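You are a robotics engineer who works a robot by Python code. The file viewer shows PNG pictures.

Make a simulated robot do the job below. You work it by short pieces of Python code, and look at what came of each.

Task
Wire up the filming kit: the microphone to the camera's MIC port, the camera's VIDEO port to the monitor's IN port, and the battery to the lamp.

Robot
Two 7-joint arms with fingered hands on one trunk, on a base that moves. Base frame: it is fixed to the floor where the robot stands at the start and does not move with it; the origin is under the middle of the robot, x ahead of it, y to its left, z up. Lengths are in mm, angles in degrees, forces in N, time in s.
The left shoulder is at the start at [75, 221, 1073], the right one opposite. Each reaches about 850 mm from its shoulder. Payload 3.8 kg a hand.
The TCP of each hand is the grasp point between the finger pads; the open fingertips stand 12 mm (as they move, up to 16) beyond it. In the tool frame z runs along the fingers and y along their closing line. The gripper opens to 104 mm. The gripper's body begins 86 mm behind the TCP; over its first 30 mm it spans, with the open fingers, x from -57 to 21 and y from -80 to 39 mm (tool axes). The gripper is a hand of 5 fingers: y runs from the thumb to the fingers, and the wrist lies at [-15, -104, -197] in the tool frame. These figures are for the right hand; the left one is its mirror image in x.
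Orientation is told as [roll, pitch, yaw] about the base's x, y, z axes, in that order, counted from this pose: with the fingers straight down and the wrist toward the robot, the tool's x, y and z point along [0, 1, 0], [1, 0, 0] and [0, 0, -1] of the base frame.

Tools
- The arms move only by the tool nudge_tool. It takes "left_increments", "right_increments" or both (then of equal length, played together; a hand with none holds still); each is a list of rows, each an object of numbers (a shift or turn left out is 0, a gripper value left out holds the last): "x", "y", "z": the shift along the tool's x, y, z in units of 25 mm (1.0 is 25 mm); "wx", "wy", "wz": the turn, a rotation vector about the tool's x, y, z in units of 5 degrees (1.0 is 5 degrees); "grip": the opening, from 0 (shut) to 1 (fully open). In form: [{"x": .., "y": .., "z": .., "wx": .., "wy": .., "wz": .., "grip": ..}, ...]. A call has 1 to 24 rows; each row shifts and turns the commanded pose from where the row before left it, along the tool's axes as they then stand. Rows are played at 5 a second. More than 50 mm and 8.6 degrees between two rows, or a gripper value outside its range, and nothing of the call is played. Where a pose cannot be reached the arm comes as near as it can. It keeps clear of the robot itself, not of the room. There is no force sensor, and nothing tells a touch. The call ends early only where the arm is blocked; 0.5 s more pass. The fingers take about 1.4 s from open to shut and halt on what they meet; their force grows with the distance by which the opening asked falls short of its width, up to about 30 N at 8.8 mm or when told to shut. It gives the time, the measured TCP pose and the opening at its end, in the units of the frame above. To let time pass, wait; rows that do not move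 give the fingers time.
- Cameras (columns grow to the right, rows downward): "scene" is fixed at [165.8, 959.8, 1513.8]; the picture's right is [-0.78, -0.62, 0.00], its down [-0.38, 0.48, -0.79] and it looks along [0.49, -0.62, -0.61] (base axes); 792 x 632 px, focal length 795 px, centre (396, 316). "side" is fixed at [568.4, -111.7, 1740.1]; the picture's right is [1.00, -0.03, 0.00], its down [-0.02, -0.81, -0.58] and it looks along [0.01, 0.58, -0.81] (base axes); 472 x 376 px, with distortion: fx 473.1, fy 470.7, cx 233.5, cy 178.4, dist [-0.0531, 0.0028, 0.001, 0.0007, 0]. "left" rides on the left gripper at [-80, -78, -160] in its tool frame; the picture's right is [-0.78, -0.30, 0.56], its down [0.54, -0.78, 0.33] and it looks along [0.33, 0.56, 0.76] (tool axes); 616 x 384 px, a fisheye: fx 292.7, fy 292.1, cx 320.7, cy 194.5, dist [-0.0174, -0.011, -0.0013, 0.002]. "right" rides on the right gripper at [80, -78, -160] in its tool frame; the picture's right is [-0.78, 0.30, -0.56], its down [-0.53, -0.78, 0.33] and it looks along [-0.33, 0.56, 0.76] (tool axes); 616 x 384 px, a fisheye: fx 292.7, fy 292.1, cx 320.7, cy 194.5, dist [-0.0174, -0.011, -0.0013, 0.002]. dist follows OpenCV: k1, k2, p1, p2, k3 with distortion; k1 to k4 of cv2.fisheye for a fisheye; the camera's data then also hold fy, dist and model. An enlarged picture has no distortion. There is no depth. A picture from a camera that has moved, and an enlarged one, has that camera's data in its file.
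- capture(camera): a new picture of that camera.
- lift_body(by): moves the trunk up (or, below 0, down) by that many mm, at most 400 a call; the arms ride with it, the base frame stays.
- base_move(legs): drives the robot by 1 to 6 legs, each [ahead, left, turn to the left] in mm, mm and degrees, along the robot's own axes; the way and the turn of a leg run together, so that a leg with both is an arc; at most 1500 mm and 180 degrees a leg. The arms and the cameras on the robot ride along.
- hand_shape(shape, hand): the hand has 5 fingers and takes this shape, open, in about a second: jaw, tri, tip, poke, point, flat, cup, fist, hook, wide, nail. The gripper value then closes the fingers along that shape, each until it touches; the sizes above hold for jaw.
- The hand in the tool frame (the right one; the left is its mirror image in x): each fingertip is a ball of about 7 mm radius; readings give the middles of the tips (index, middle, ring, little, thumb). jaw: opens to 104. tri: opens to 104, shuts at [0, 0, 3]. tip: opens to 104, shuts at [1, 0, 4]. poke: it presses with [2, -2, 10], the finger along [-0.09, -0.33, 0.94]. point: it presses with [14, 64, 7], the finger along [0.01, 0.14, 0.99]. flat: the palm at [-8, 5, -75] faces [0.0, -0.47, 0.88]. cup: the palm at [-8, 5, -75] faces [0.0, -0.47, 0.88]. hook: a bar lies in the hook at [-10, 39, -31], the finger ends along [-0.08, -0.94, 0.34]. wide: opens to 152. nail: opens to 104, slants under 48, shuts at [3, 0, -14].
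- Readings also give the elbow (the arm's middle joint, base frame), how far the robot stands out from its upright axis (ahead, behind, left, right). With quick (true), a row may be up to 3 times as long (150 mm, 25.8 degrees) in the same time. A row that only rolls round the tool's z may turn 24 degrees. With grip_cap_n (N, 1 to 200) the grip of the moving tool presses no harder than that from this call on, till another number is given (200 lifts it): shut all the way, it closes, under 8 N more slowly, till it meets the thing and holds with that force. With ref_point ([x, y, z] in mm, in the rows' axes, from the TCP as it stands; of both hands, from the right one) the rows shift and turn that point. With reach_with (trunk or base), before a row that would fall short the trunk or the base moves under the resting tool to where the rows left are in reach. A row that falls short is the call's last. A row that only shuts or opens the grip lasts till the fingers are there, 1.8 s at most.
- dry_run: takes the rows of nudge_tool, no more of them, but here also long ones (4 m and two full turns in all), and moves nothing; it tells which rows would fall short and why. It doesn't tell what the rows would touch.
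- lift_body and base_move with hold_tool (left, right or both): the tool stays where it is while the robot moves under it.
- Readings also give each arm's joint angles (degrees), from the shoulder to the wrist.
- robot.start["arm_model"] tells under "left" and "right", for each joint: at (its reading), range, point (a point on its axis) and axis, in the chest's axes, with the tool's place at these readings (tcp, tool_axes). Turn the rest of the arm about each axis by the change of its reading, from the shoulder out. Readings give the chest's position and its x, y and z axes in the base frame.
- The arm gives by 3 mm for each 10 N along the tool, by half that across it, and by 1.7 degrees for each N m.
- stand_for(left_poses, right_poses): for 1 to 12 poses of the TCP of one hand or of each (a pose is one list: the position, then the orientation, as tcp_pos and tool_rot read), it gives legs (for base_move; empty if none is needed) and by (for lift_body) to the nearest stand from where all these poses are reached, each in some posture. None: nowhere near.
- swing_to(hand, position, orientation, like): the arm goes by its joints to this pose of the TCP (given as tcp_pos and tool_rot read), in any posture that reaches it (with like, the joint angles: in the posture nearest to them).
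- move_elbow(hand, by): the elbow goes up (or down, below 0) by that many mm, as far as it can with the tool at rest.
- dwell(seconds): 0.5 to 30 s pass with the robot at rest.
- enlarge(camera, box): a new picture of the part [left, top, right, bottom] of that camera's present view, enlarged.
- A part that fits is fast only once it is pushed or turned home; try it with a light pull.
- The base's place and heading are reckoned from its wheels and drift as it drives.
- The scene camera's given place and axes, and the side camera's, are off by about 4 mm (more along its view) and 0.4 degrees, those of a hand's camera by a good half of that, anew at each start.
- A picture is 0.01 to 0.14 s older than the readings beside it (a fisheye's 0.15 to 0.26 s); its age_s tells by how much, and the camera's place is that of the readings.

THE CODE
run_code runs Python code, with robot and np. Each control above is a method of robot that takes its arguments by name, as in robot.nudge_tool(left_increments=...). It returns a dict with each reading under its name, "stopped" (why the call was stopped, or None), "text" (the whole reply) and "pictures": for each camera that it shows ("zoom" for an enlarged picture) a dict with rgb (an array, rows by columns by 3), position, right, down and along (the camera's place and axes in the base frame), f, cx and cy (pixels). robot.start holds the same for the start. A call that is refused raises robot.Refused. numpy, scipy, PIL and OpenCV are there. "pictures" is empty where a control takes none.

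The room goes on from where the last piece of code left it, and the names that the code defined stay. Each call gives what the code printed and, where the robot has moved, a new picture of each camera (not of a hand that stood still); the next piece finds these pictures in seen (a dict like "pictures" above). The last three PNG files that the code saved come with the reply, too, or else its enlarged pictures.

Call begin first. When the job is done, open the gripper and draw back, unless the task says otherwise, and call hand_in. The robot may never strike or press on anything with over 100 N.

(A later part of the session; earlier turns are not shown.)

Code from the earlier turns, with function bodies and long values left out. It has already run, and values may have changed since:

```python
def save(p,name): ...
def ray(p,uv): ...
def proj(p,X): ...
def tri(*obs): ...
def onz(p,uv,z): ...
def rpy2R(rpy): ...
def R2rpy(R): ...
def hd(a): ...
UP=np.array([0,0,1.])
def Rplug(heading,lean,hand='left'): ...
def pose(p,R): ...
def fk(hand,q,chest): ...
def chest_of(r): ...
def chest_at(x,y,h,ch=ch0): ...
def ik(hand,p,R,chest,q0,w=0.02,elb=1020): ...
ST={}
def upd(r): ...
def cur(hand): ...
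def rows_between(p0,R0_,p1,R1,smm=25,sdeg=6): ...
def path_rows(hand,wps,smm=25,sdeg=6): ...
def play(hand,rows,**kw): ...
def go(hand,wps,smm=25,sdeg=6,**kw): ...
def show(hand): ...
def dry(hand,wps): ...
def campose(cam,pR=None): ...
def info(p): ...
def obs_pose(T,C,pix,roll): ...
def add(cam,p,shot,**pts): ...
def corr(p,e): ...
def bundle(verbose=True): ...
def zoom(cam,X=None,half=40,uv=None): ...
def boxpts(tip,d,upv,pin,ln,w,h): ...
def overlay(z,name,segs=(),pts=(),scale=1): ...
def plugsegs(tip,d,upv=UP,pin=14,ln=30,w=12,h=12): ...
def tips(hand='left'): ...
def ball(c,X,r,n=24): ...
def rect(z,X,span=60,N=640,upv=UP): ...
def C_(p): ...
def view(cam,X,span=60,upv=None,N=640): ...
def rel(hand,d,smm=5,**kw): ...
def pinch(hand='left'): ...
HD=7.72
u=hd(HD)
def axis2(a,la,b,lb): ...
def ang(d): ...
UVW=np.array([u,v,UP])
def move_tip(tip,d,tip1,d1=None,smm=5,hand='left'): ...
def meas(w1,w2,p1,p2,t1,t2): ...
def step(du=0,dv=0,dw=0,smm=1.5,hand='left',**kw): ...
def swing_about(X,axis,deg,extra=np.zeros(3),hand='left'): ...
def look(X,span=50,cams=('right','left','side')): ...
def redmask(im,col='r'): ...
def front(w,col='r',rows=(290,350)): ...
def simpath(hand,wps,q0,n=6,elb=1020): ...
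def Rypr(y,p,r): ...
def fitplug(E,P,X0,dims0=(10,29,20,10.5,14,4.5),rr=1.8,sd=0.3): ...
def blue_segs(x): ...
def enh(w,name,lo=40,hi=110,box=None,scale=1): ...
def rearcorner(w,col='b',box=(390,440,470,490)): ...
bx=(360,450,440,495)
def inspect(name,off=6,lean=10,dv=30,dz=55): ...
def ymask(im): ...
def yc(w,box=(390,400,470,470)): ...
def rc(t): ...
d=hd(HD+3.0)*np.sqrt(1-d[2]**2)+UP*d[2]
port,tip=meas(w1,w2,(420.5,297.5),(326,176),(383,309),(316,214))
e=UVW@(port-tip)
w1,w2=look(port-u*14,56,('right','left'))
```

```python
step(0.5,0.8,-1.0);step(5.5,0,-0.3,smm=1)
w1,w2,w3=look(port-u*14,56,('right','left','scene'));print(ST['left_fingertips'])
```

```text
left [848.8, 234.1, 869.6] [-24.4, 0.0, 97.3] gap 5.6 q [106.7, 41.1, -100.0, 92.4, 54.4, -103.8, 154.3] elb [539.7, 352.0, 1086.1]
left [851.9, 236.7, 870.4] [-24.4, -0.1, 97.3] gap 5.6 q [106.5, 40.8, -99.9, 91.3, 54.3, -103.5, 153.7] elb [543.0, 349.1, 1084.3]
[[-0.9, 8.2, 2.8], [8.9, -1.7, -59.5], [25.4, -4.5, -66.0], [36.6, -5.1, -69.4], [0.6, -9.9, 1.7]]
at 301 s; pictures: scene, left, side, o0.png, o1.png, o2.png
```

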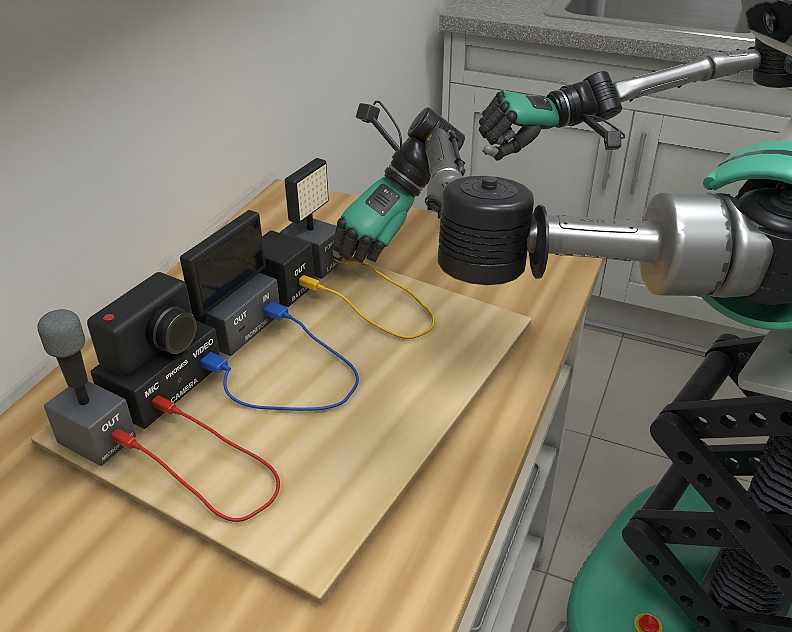

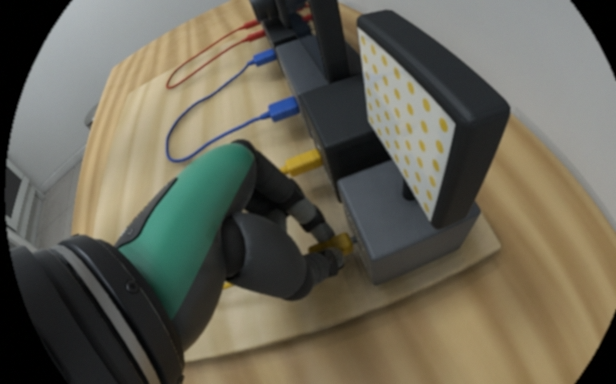

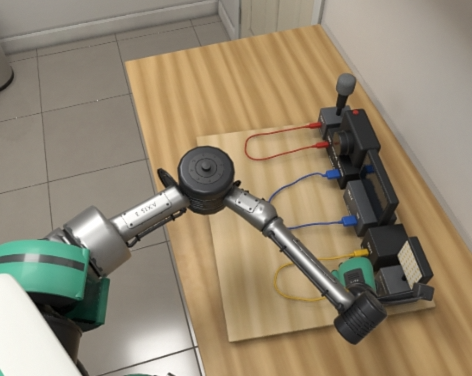

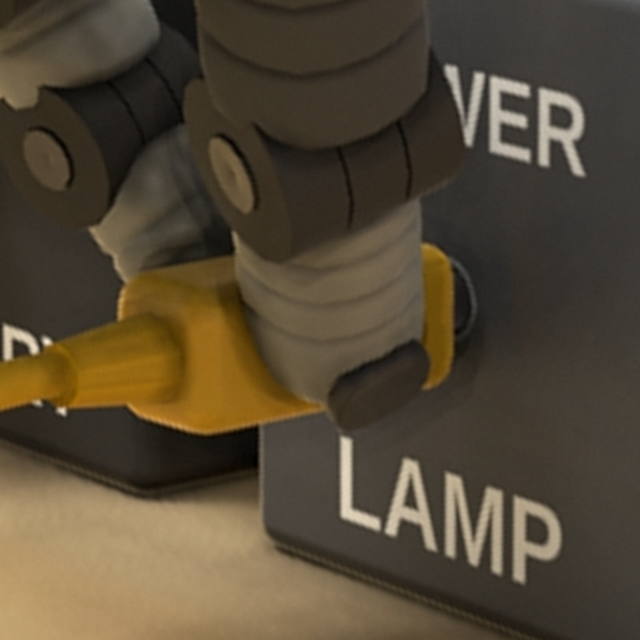

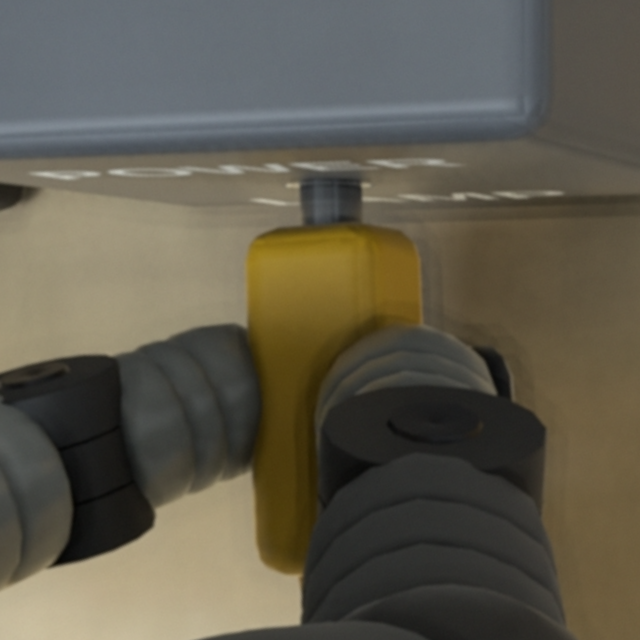

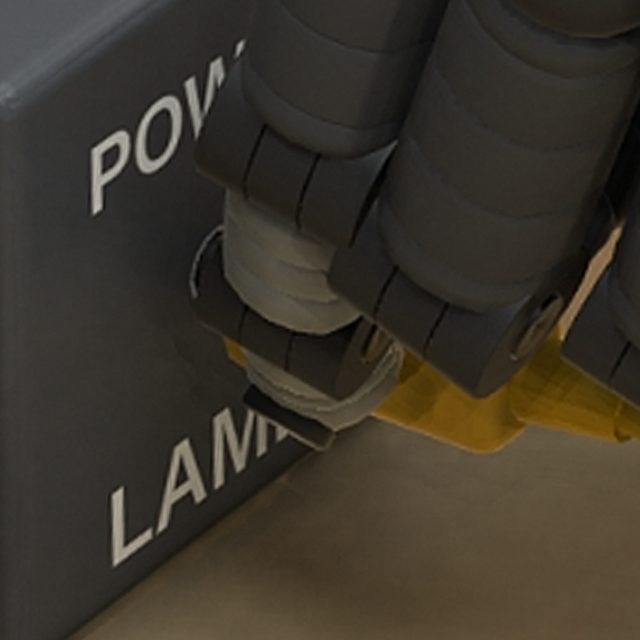

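```python
def rc(t): print(t,yc(view('scene',port-u*14,56),box=(420,400,520,480)))
rc('now');step(5,0.4,-0.4,smm=1);rc('push');step(2,smm=1);rc('push')
w1,w2,w3=look(port-u*14,56,('right','left','scene'));print(ST['left_fingertips'])
```

```text
now (np.float64(483.9), np.int64(451))
left [855.2, 236.4, 868.1] [-24.2, -0.2, 97.5] gap 5.9 q [107.6, 40.2, -101.3, 90.2, 55.2, -102.6, 153.6] elb [543.6, 345.6, 1086.7]
push (np.float64(440.6), np.int64(444))
left [855.6, 236.5, 868.2] [-24.3, -0.2, 97.5] gap 5.9 q [107.6, 40.1, -101.3, 90.0, 55.2, -102.5, 153.3] elb [543.6, 345.6, 1086.7]
push (np.float64(440.5), np.int64(444))
[[-0.9, 8.2, 2.8], [8.9, -1.7, -59.5], [25.4, -4.5, -66.0], [36.6, -5.1, -69.4], [0.6, -9.9, 1.7]]
at 303 s; pictures: scene, left, side, o0.png, o1.png, o2.png
```

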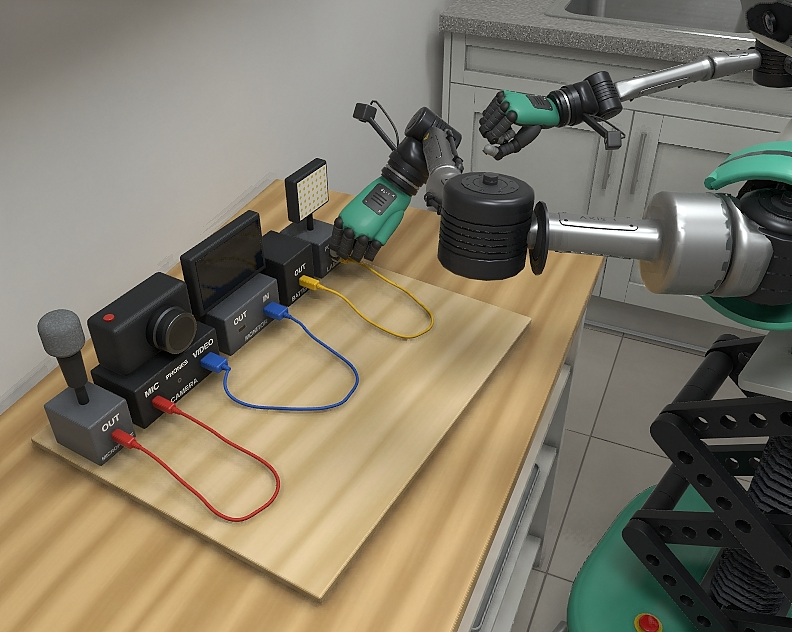

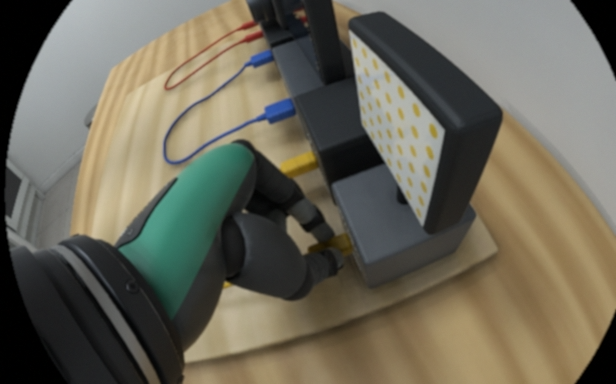

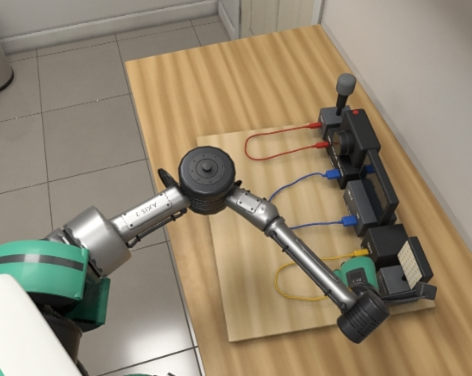

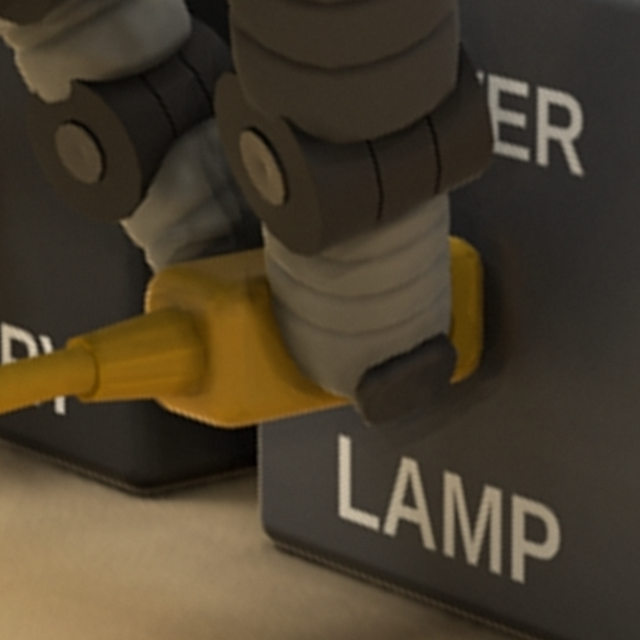

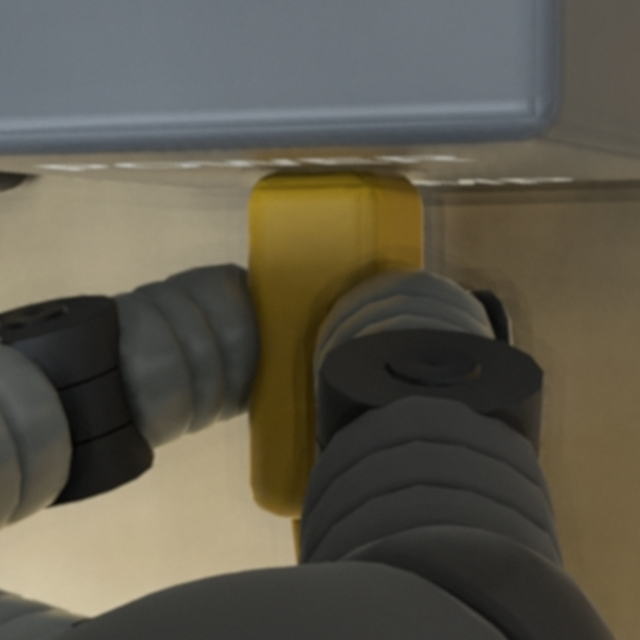

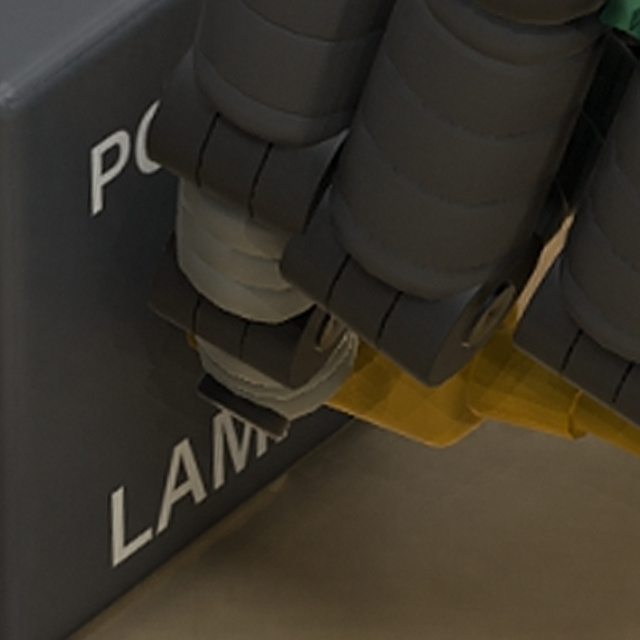

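```python
step(-7,0,0.5,smm=2);rc('unloaded')
step(-2.5,0,0.2,smm=1);rc('pull')
step(8.5,0,-0.6,smm=1.5);rc('push')
step(-4,0,0.3,smm=2)
upd(robot.nudge_tool(left_increments=[{'grip':0.24},{}]));show('left')
step(-10,0,24,smm=6);rc('released')
step(-15,5,15,smm=8)
a=inspect('lamp',off=6,lean=18,dv=45,dz=50);overlay(a,'o0.png')
b=inspect('bat',off=6,lean=18,dv=45,dz=50);overlay(b,'o1.png')
c=inspect('monin',off=6,lean=16,dv=45,dz=50);overlay(c,'o2.png')
```

```text
left [854.7, 236.1, 867.7] [-24.5, -0.2, 97.3] gap 5.8 q [107.5, 40.6, -101.1, 91.1, 54.9, -102.8, 154.0] elb [542.5, 348.9, 1087.7]
unloaded (np.float64(443.3), np.int64(444))
left [854.4, 236.5, 869.2] [-24.5, -0.1, 97.3] gap 5.8 q [107.6, 40.8, -101.0, 91.5, 54.9, -102.9, 154.1] elb [541.4, 352.0, 1087.8]
pull (np.float64(448.8), np.int64(441))
left [855.3, 236.6, 870.2] [-24.3, -0.1, 97.4] gap 5.8 q [107.3, 40.1, -100.9, 90.0, 55.0, -102.7, 153.3] elb [542.6, 348.8, 1087.1]
push (np.float64(441.1), np.int64(444))
left [855.4, 237.7, 869.2] [-24.4, -0.1, 97.4] gap 5.5 q [107.3, 40.5, -100.8, 90.7, 54.8, -102.9, 153.7] elb [544.0, 350.5, 1087.1]
left [857.8, 237.0, 867.3] [-24.5, -0.2, 97.3] gap 26.9 q [107.2, 40.2, -100.8, 90.3, 54.6, -102.6, 153.7] elb [544.7, 345.1, 1084.5]
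left [846.2, 234.6, 892.8] [-24.7, -0.1, 97.2] gap 26.9 q [109.0, 41.9, -99.1, 93.5, 55.7, -105.6, 153.2] elb [539.9, 355.5, 1095.5]
released (np.float64(440.7), np.int64(444))
left [832.0, 237.4, 906.1] [-24.5, -0.1, 97.2] gap 26.9 q [110.4, 44.4, -99.0, 97.7, 56.7, -107.5, 153.8] elb [527.9, 366.0, 1100.9]
left [834.5, 283.9, 913.2] [-17.6, 0.1, 97.7] gap 26.9 q [111.1, 47.4, -97.7, 91.7, 59.4, -107.2, 142.5] elb [517.1, 378.8, 1106.0]
left [823.9, 362.2, 914.4] [-18.1, -0.2, 97.7] gap 26.9 q [113.8, 58.1, -100.0, 94.2, 56.9, -102.5, 135.5] elb [478.8, 413.6, 1100.5]
left [807.0, 435.6, 914.1] [-16.0, 0.3, 97.7] gap 26.9 q [113.4, 66.2, -99.8, 91.8, 55.4, -97.9, 125.8] elb [444.0, 437.8, 1101.0]
at 316 s; pictures: scene, left, side, o0.png, o1.png, o2.png
```

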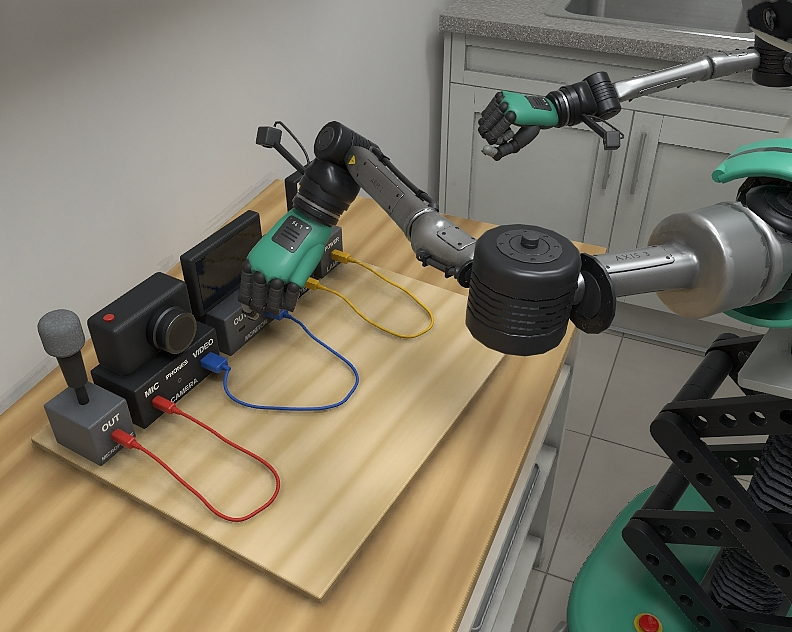

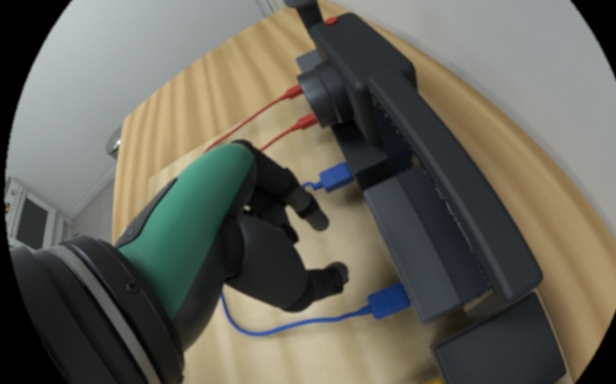

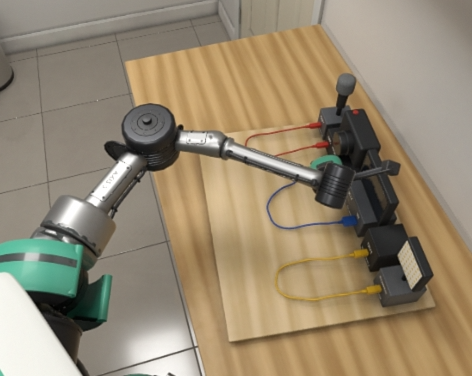

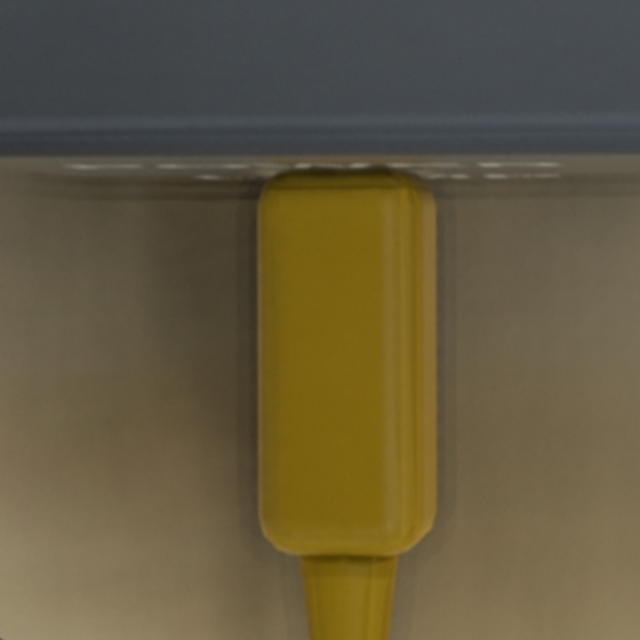

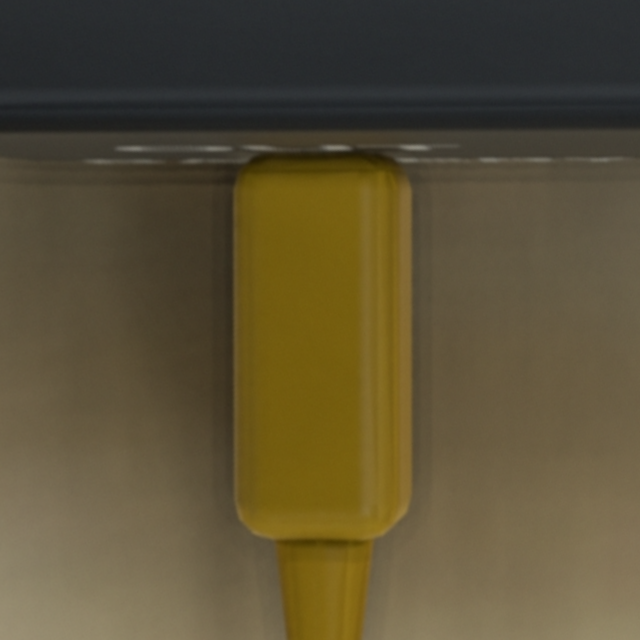

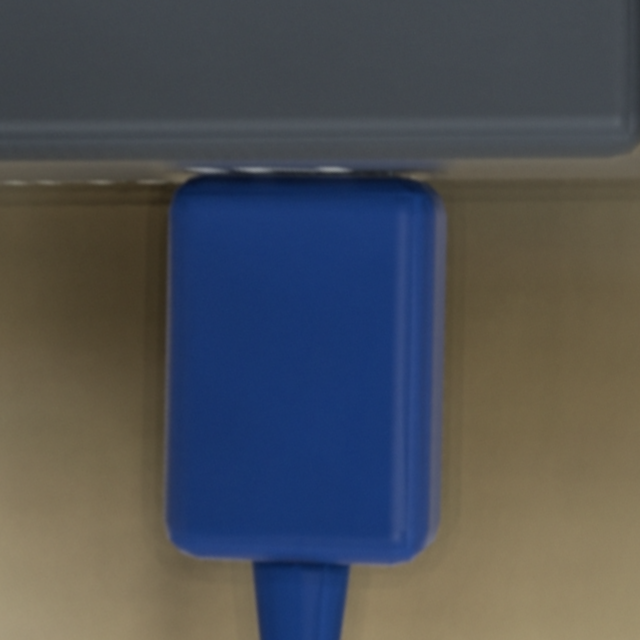

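```python
step(-25,0,5,smm=10)
a=inspect('video',off=6,lean=10,dv=30,dz=55);overlay(a,'o0.png')
p,R=cur('left')
go('left',[(p-u*70+UP*70,Rplug(-15,20)),([600,430,1080],Rplug(-55,15))],smm=20,sdeg=5)
upd(robot.nudge_tool(left_increments=[{'grip':1.0}],grip_cap_n=200))
p,R=cur('right');go('right',[(p+[-80,-20,130],R)],smm=20)
upd(robot.hand_shape(shape='jaw',hand='right'));upd(robot.hand_shape(shape='jaw',hand='left'))
upd(robot.dwell(seconds=3))
print('mic out',front(view('side',np.array([815.76,675.28,861.62])-u*12,56)),'seated 436.2')
print('MIC',front(view('side',np.array([822.2,610.68,862.61])-u*14,56),rows=(270,340)),'seated 479.8')
print('VIDEO',rearcorner(view('scene',np.array([835.7,523.51,862.49])-u*14,56),box=bx),'seated 393,476')
z=robot.enlarge(camera='scene',box=[70,330,260,480])['pictures']['zoom'];save(z,'o1.png')
z=robot.enlarge(camera='scene',box=[200,215,390,365])['pictures']['zoom'];save(z,'o2.png')
show('left');show('right')
```

```text
left [782.4, 433.5, 920.2] [-16.1, 0.3, 97.8] gap 26.9 q [114.0, 70.7, -98.9, 98.7, 55.1, -100.5, 127.0] elb [422.5, 445.5, 1096.5]
left [772.8, 546.2, 916.5] [-10.0, 0.2, 97.7] gap 26.9 q [112.2, 73.7, -96.7, 82.1, 54.1, -94.0, 107.1] elb [412.2, 454.3, 1094.3]
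left [599.0, 427.7, 1079.5] [-14.8, -0.3, 34.8] gap 26.9 q [134.1, 109.0, -75.1, 121.8, 85.9, -97.2, 48.4] elb [240.2, 469.3, 1038.8]
right [723.2, -67.8, 1071.4] [-20.6, -42.6, 72.8] gap 95.9 q [147.4, 65.0, -123.3, 130.3, -114.6, 4.1, -152.1] elb [415.8, -514.8, 1161.5]
mic out 436.28333333333336 seated 436.2
MIC 478.7857142857143 seated 479.8
VIDEO (np.float64(392.6), np.int64(477)) seated 393,476
left [599.6, 428.3, 1081.5] [-14.7, -0.2, 34.8] gap 101.5 q [136.7, 108.9, -77.7, 121.7, 85.1, -97.6, 48.3] elb [243.7, 466.7, 1041.5]
right [724.3, -67.3, 1071.3] [-20.5, -42.6, 72.8] gap 97.8 q [147.3, 65.0, -123.2, 130.2, -114.7, 4.1, -152.1] elb [415.8, -514.8, 1161.5]
at 337 s; pictures: scene, right, left, side, o0.png, o1.png, o2.png
```

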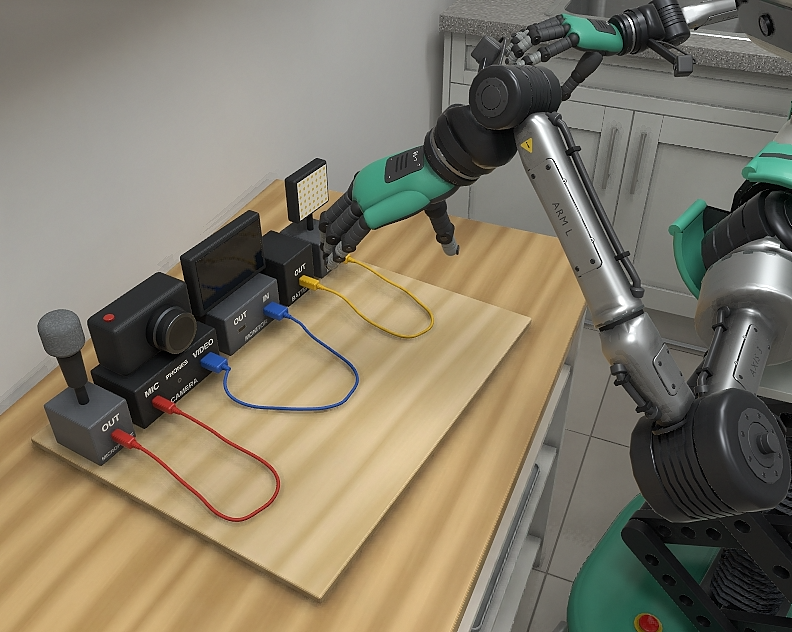

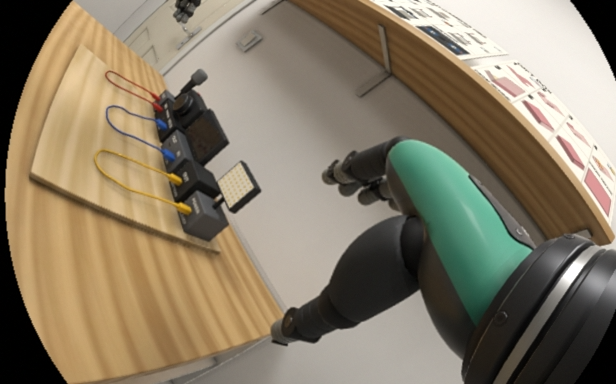

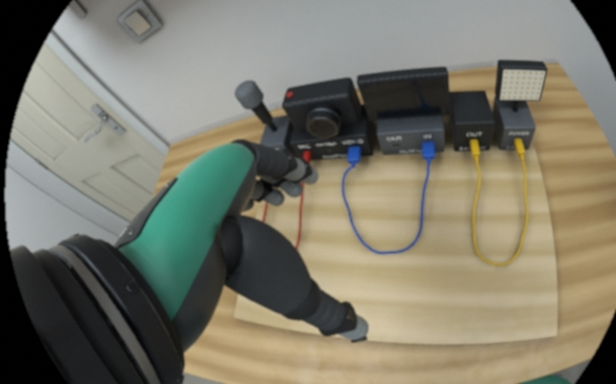

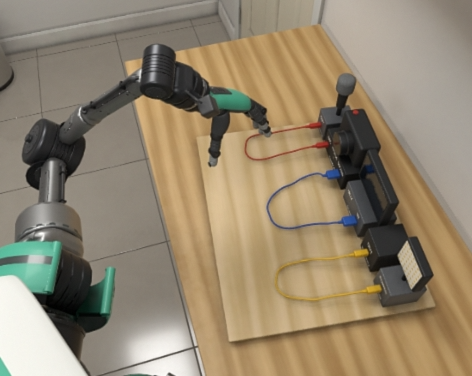

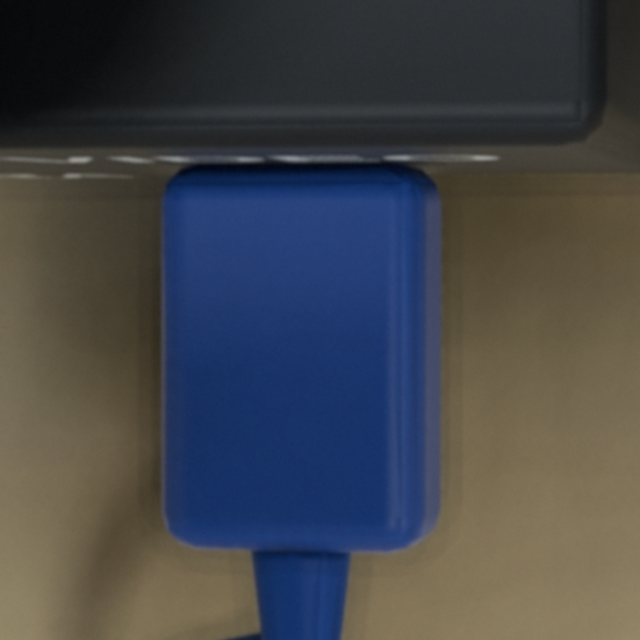

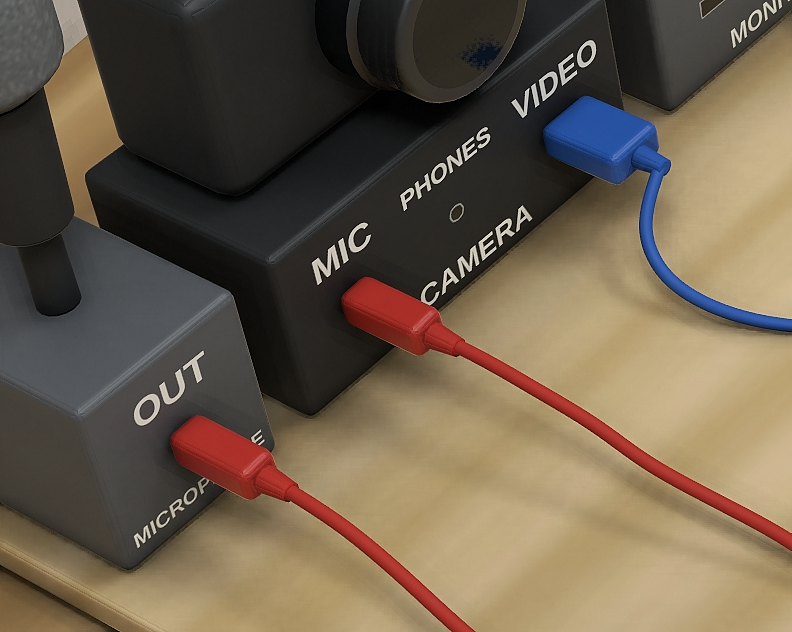

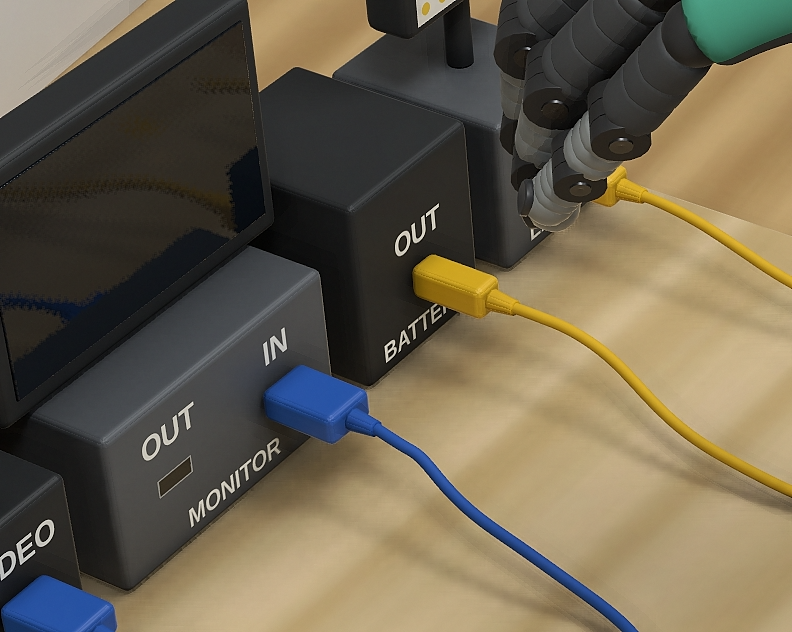

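Request:
hand_in()

```text
Handed in.
```

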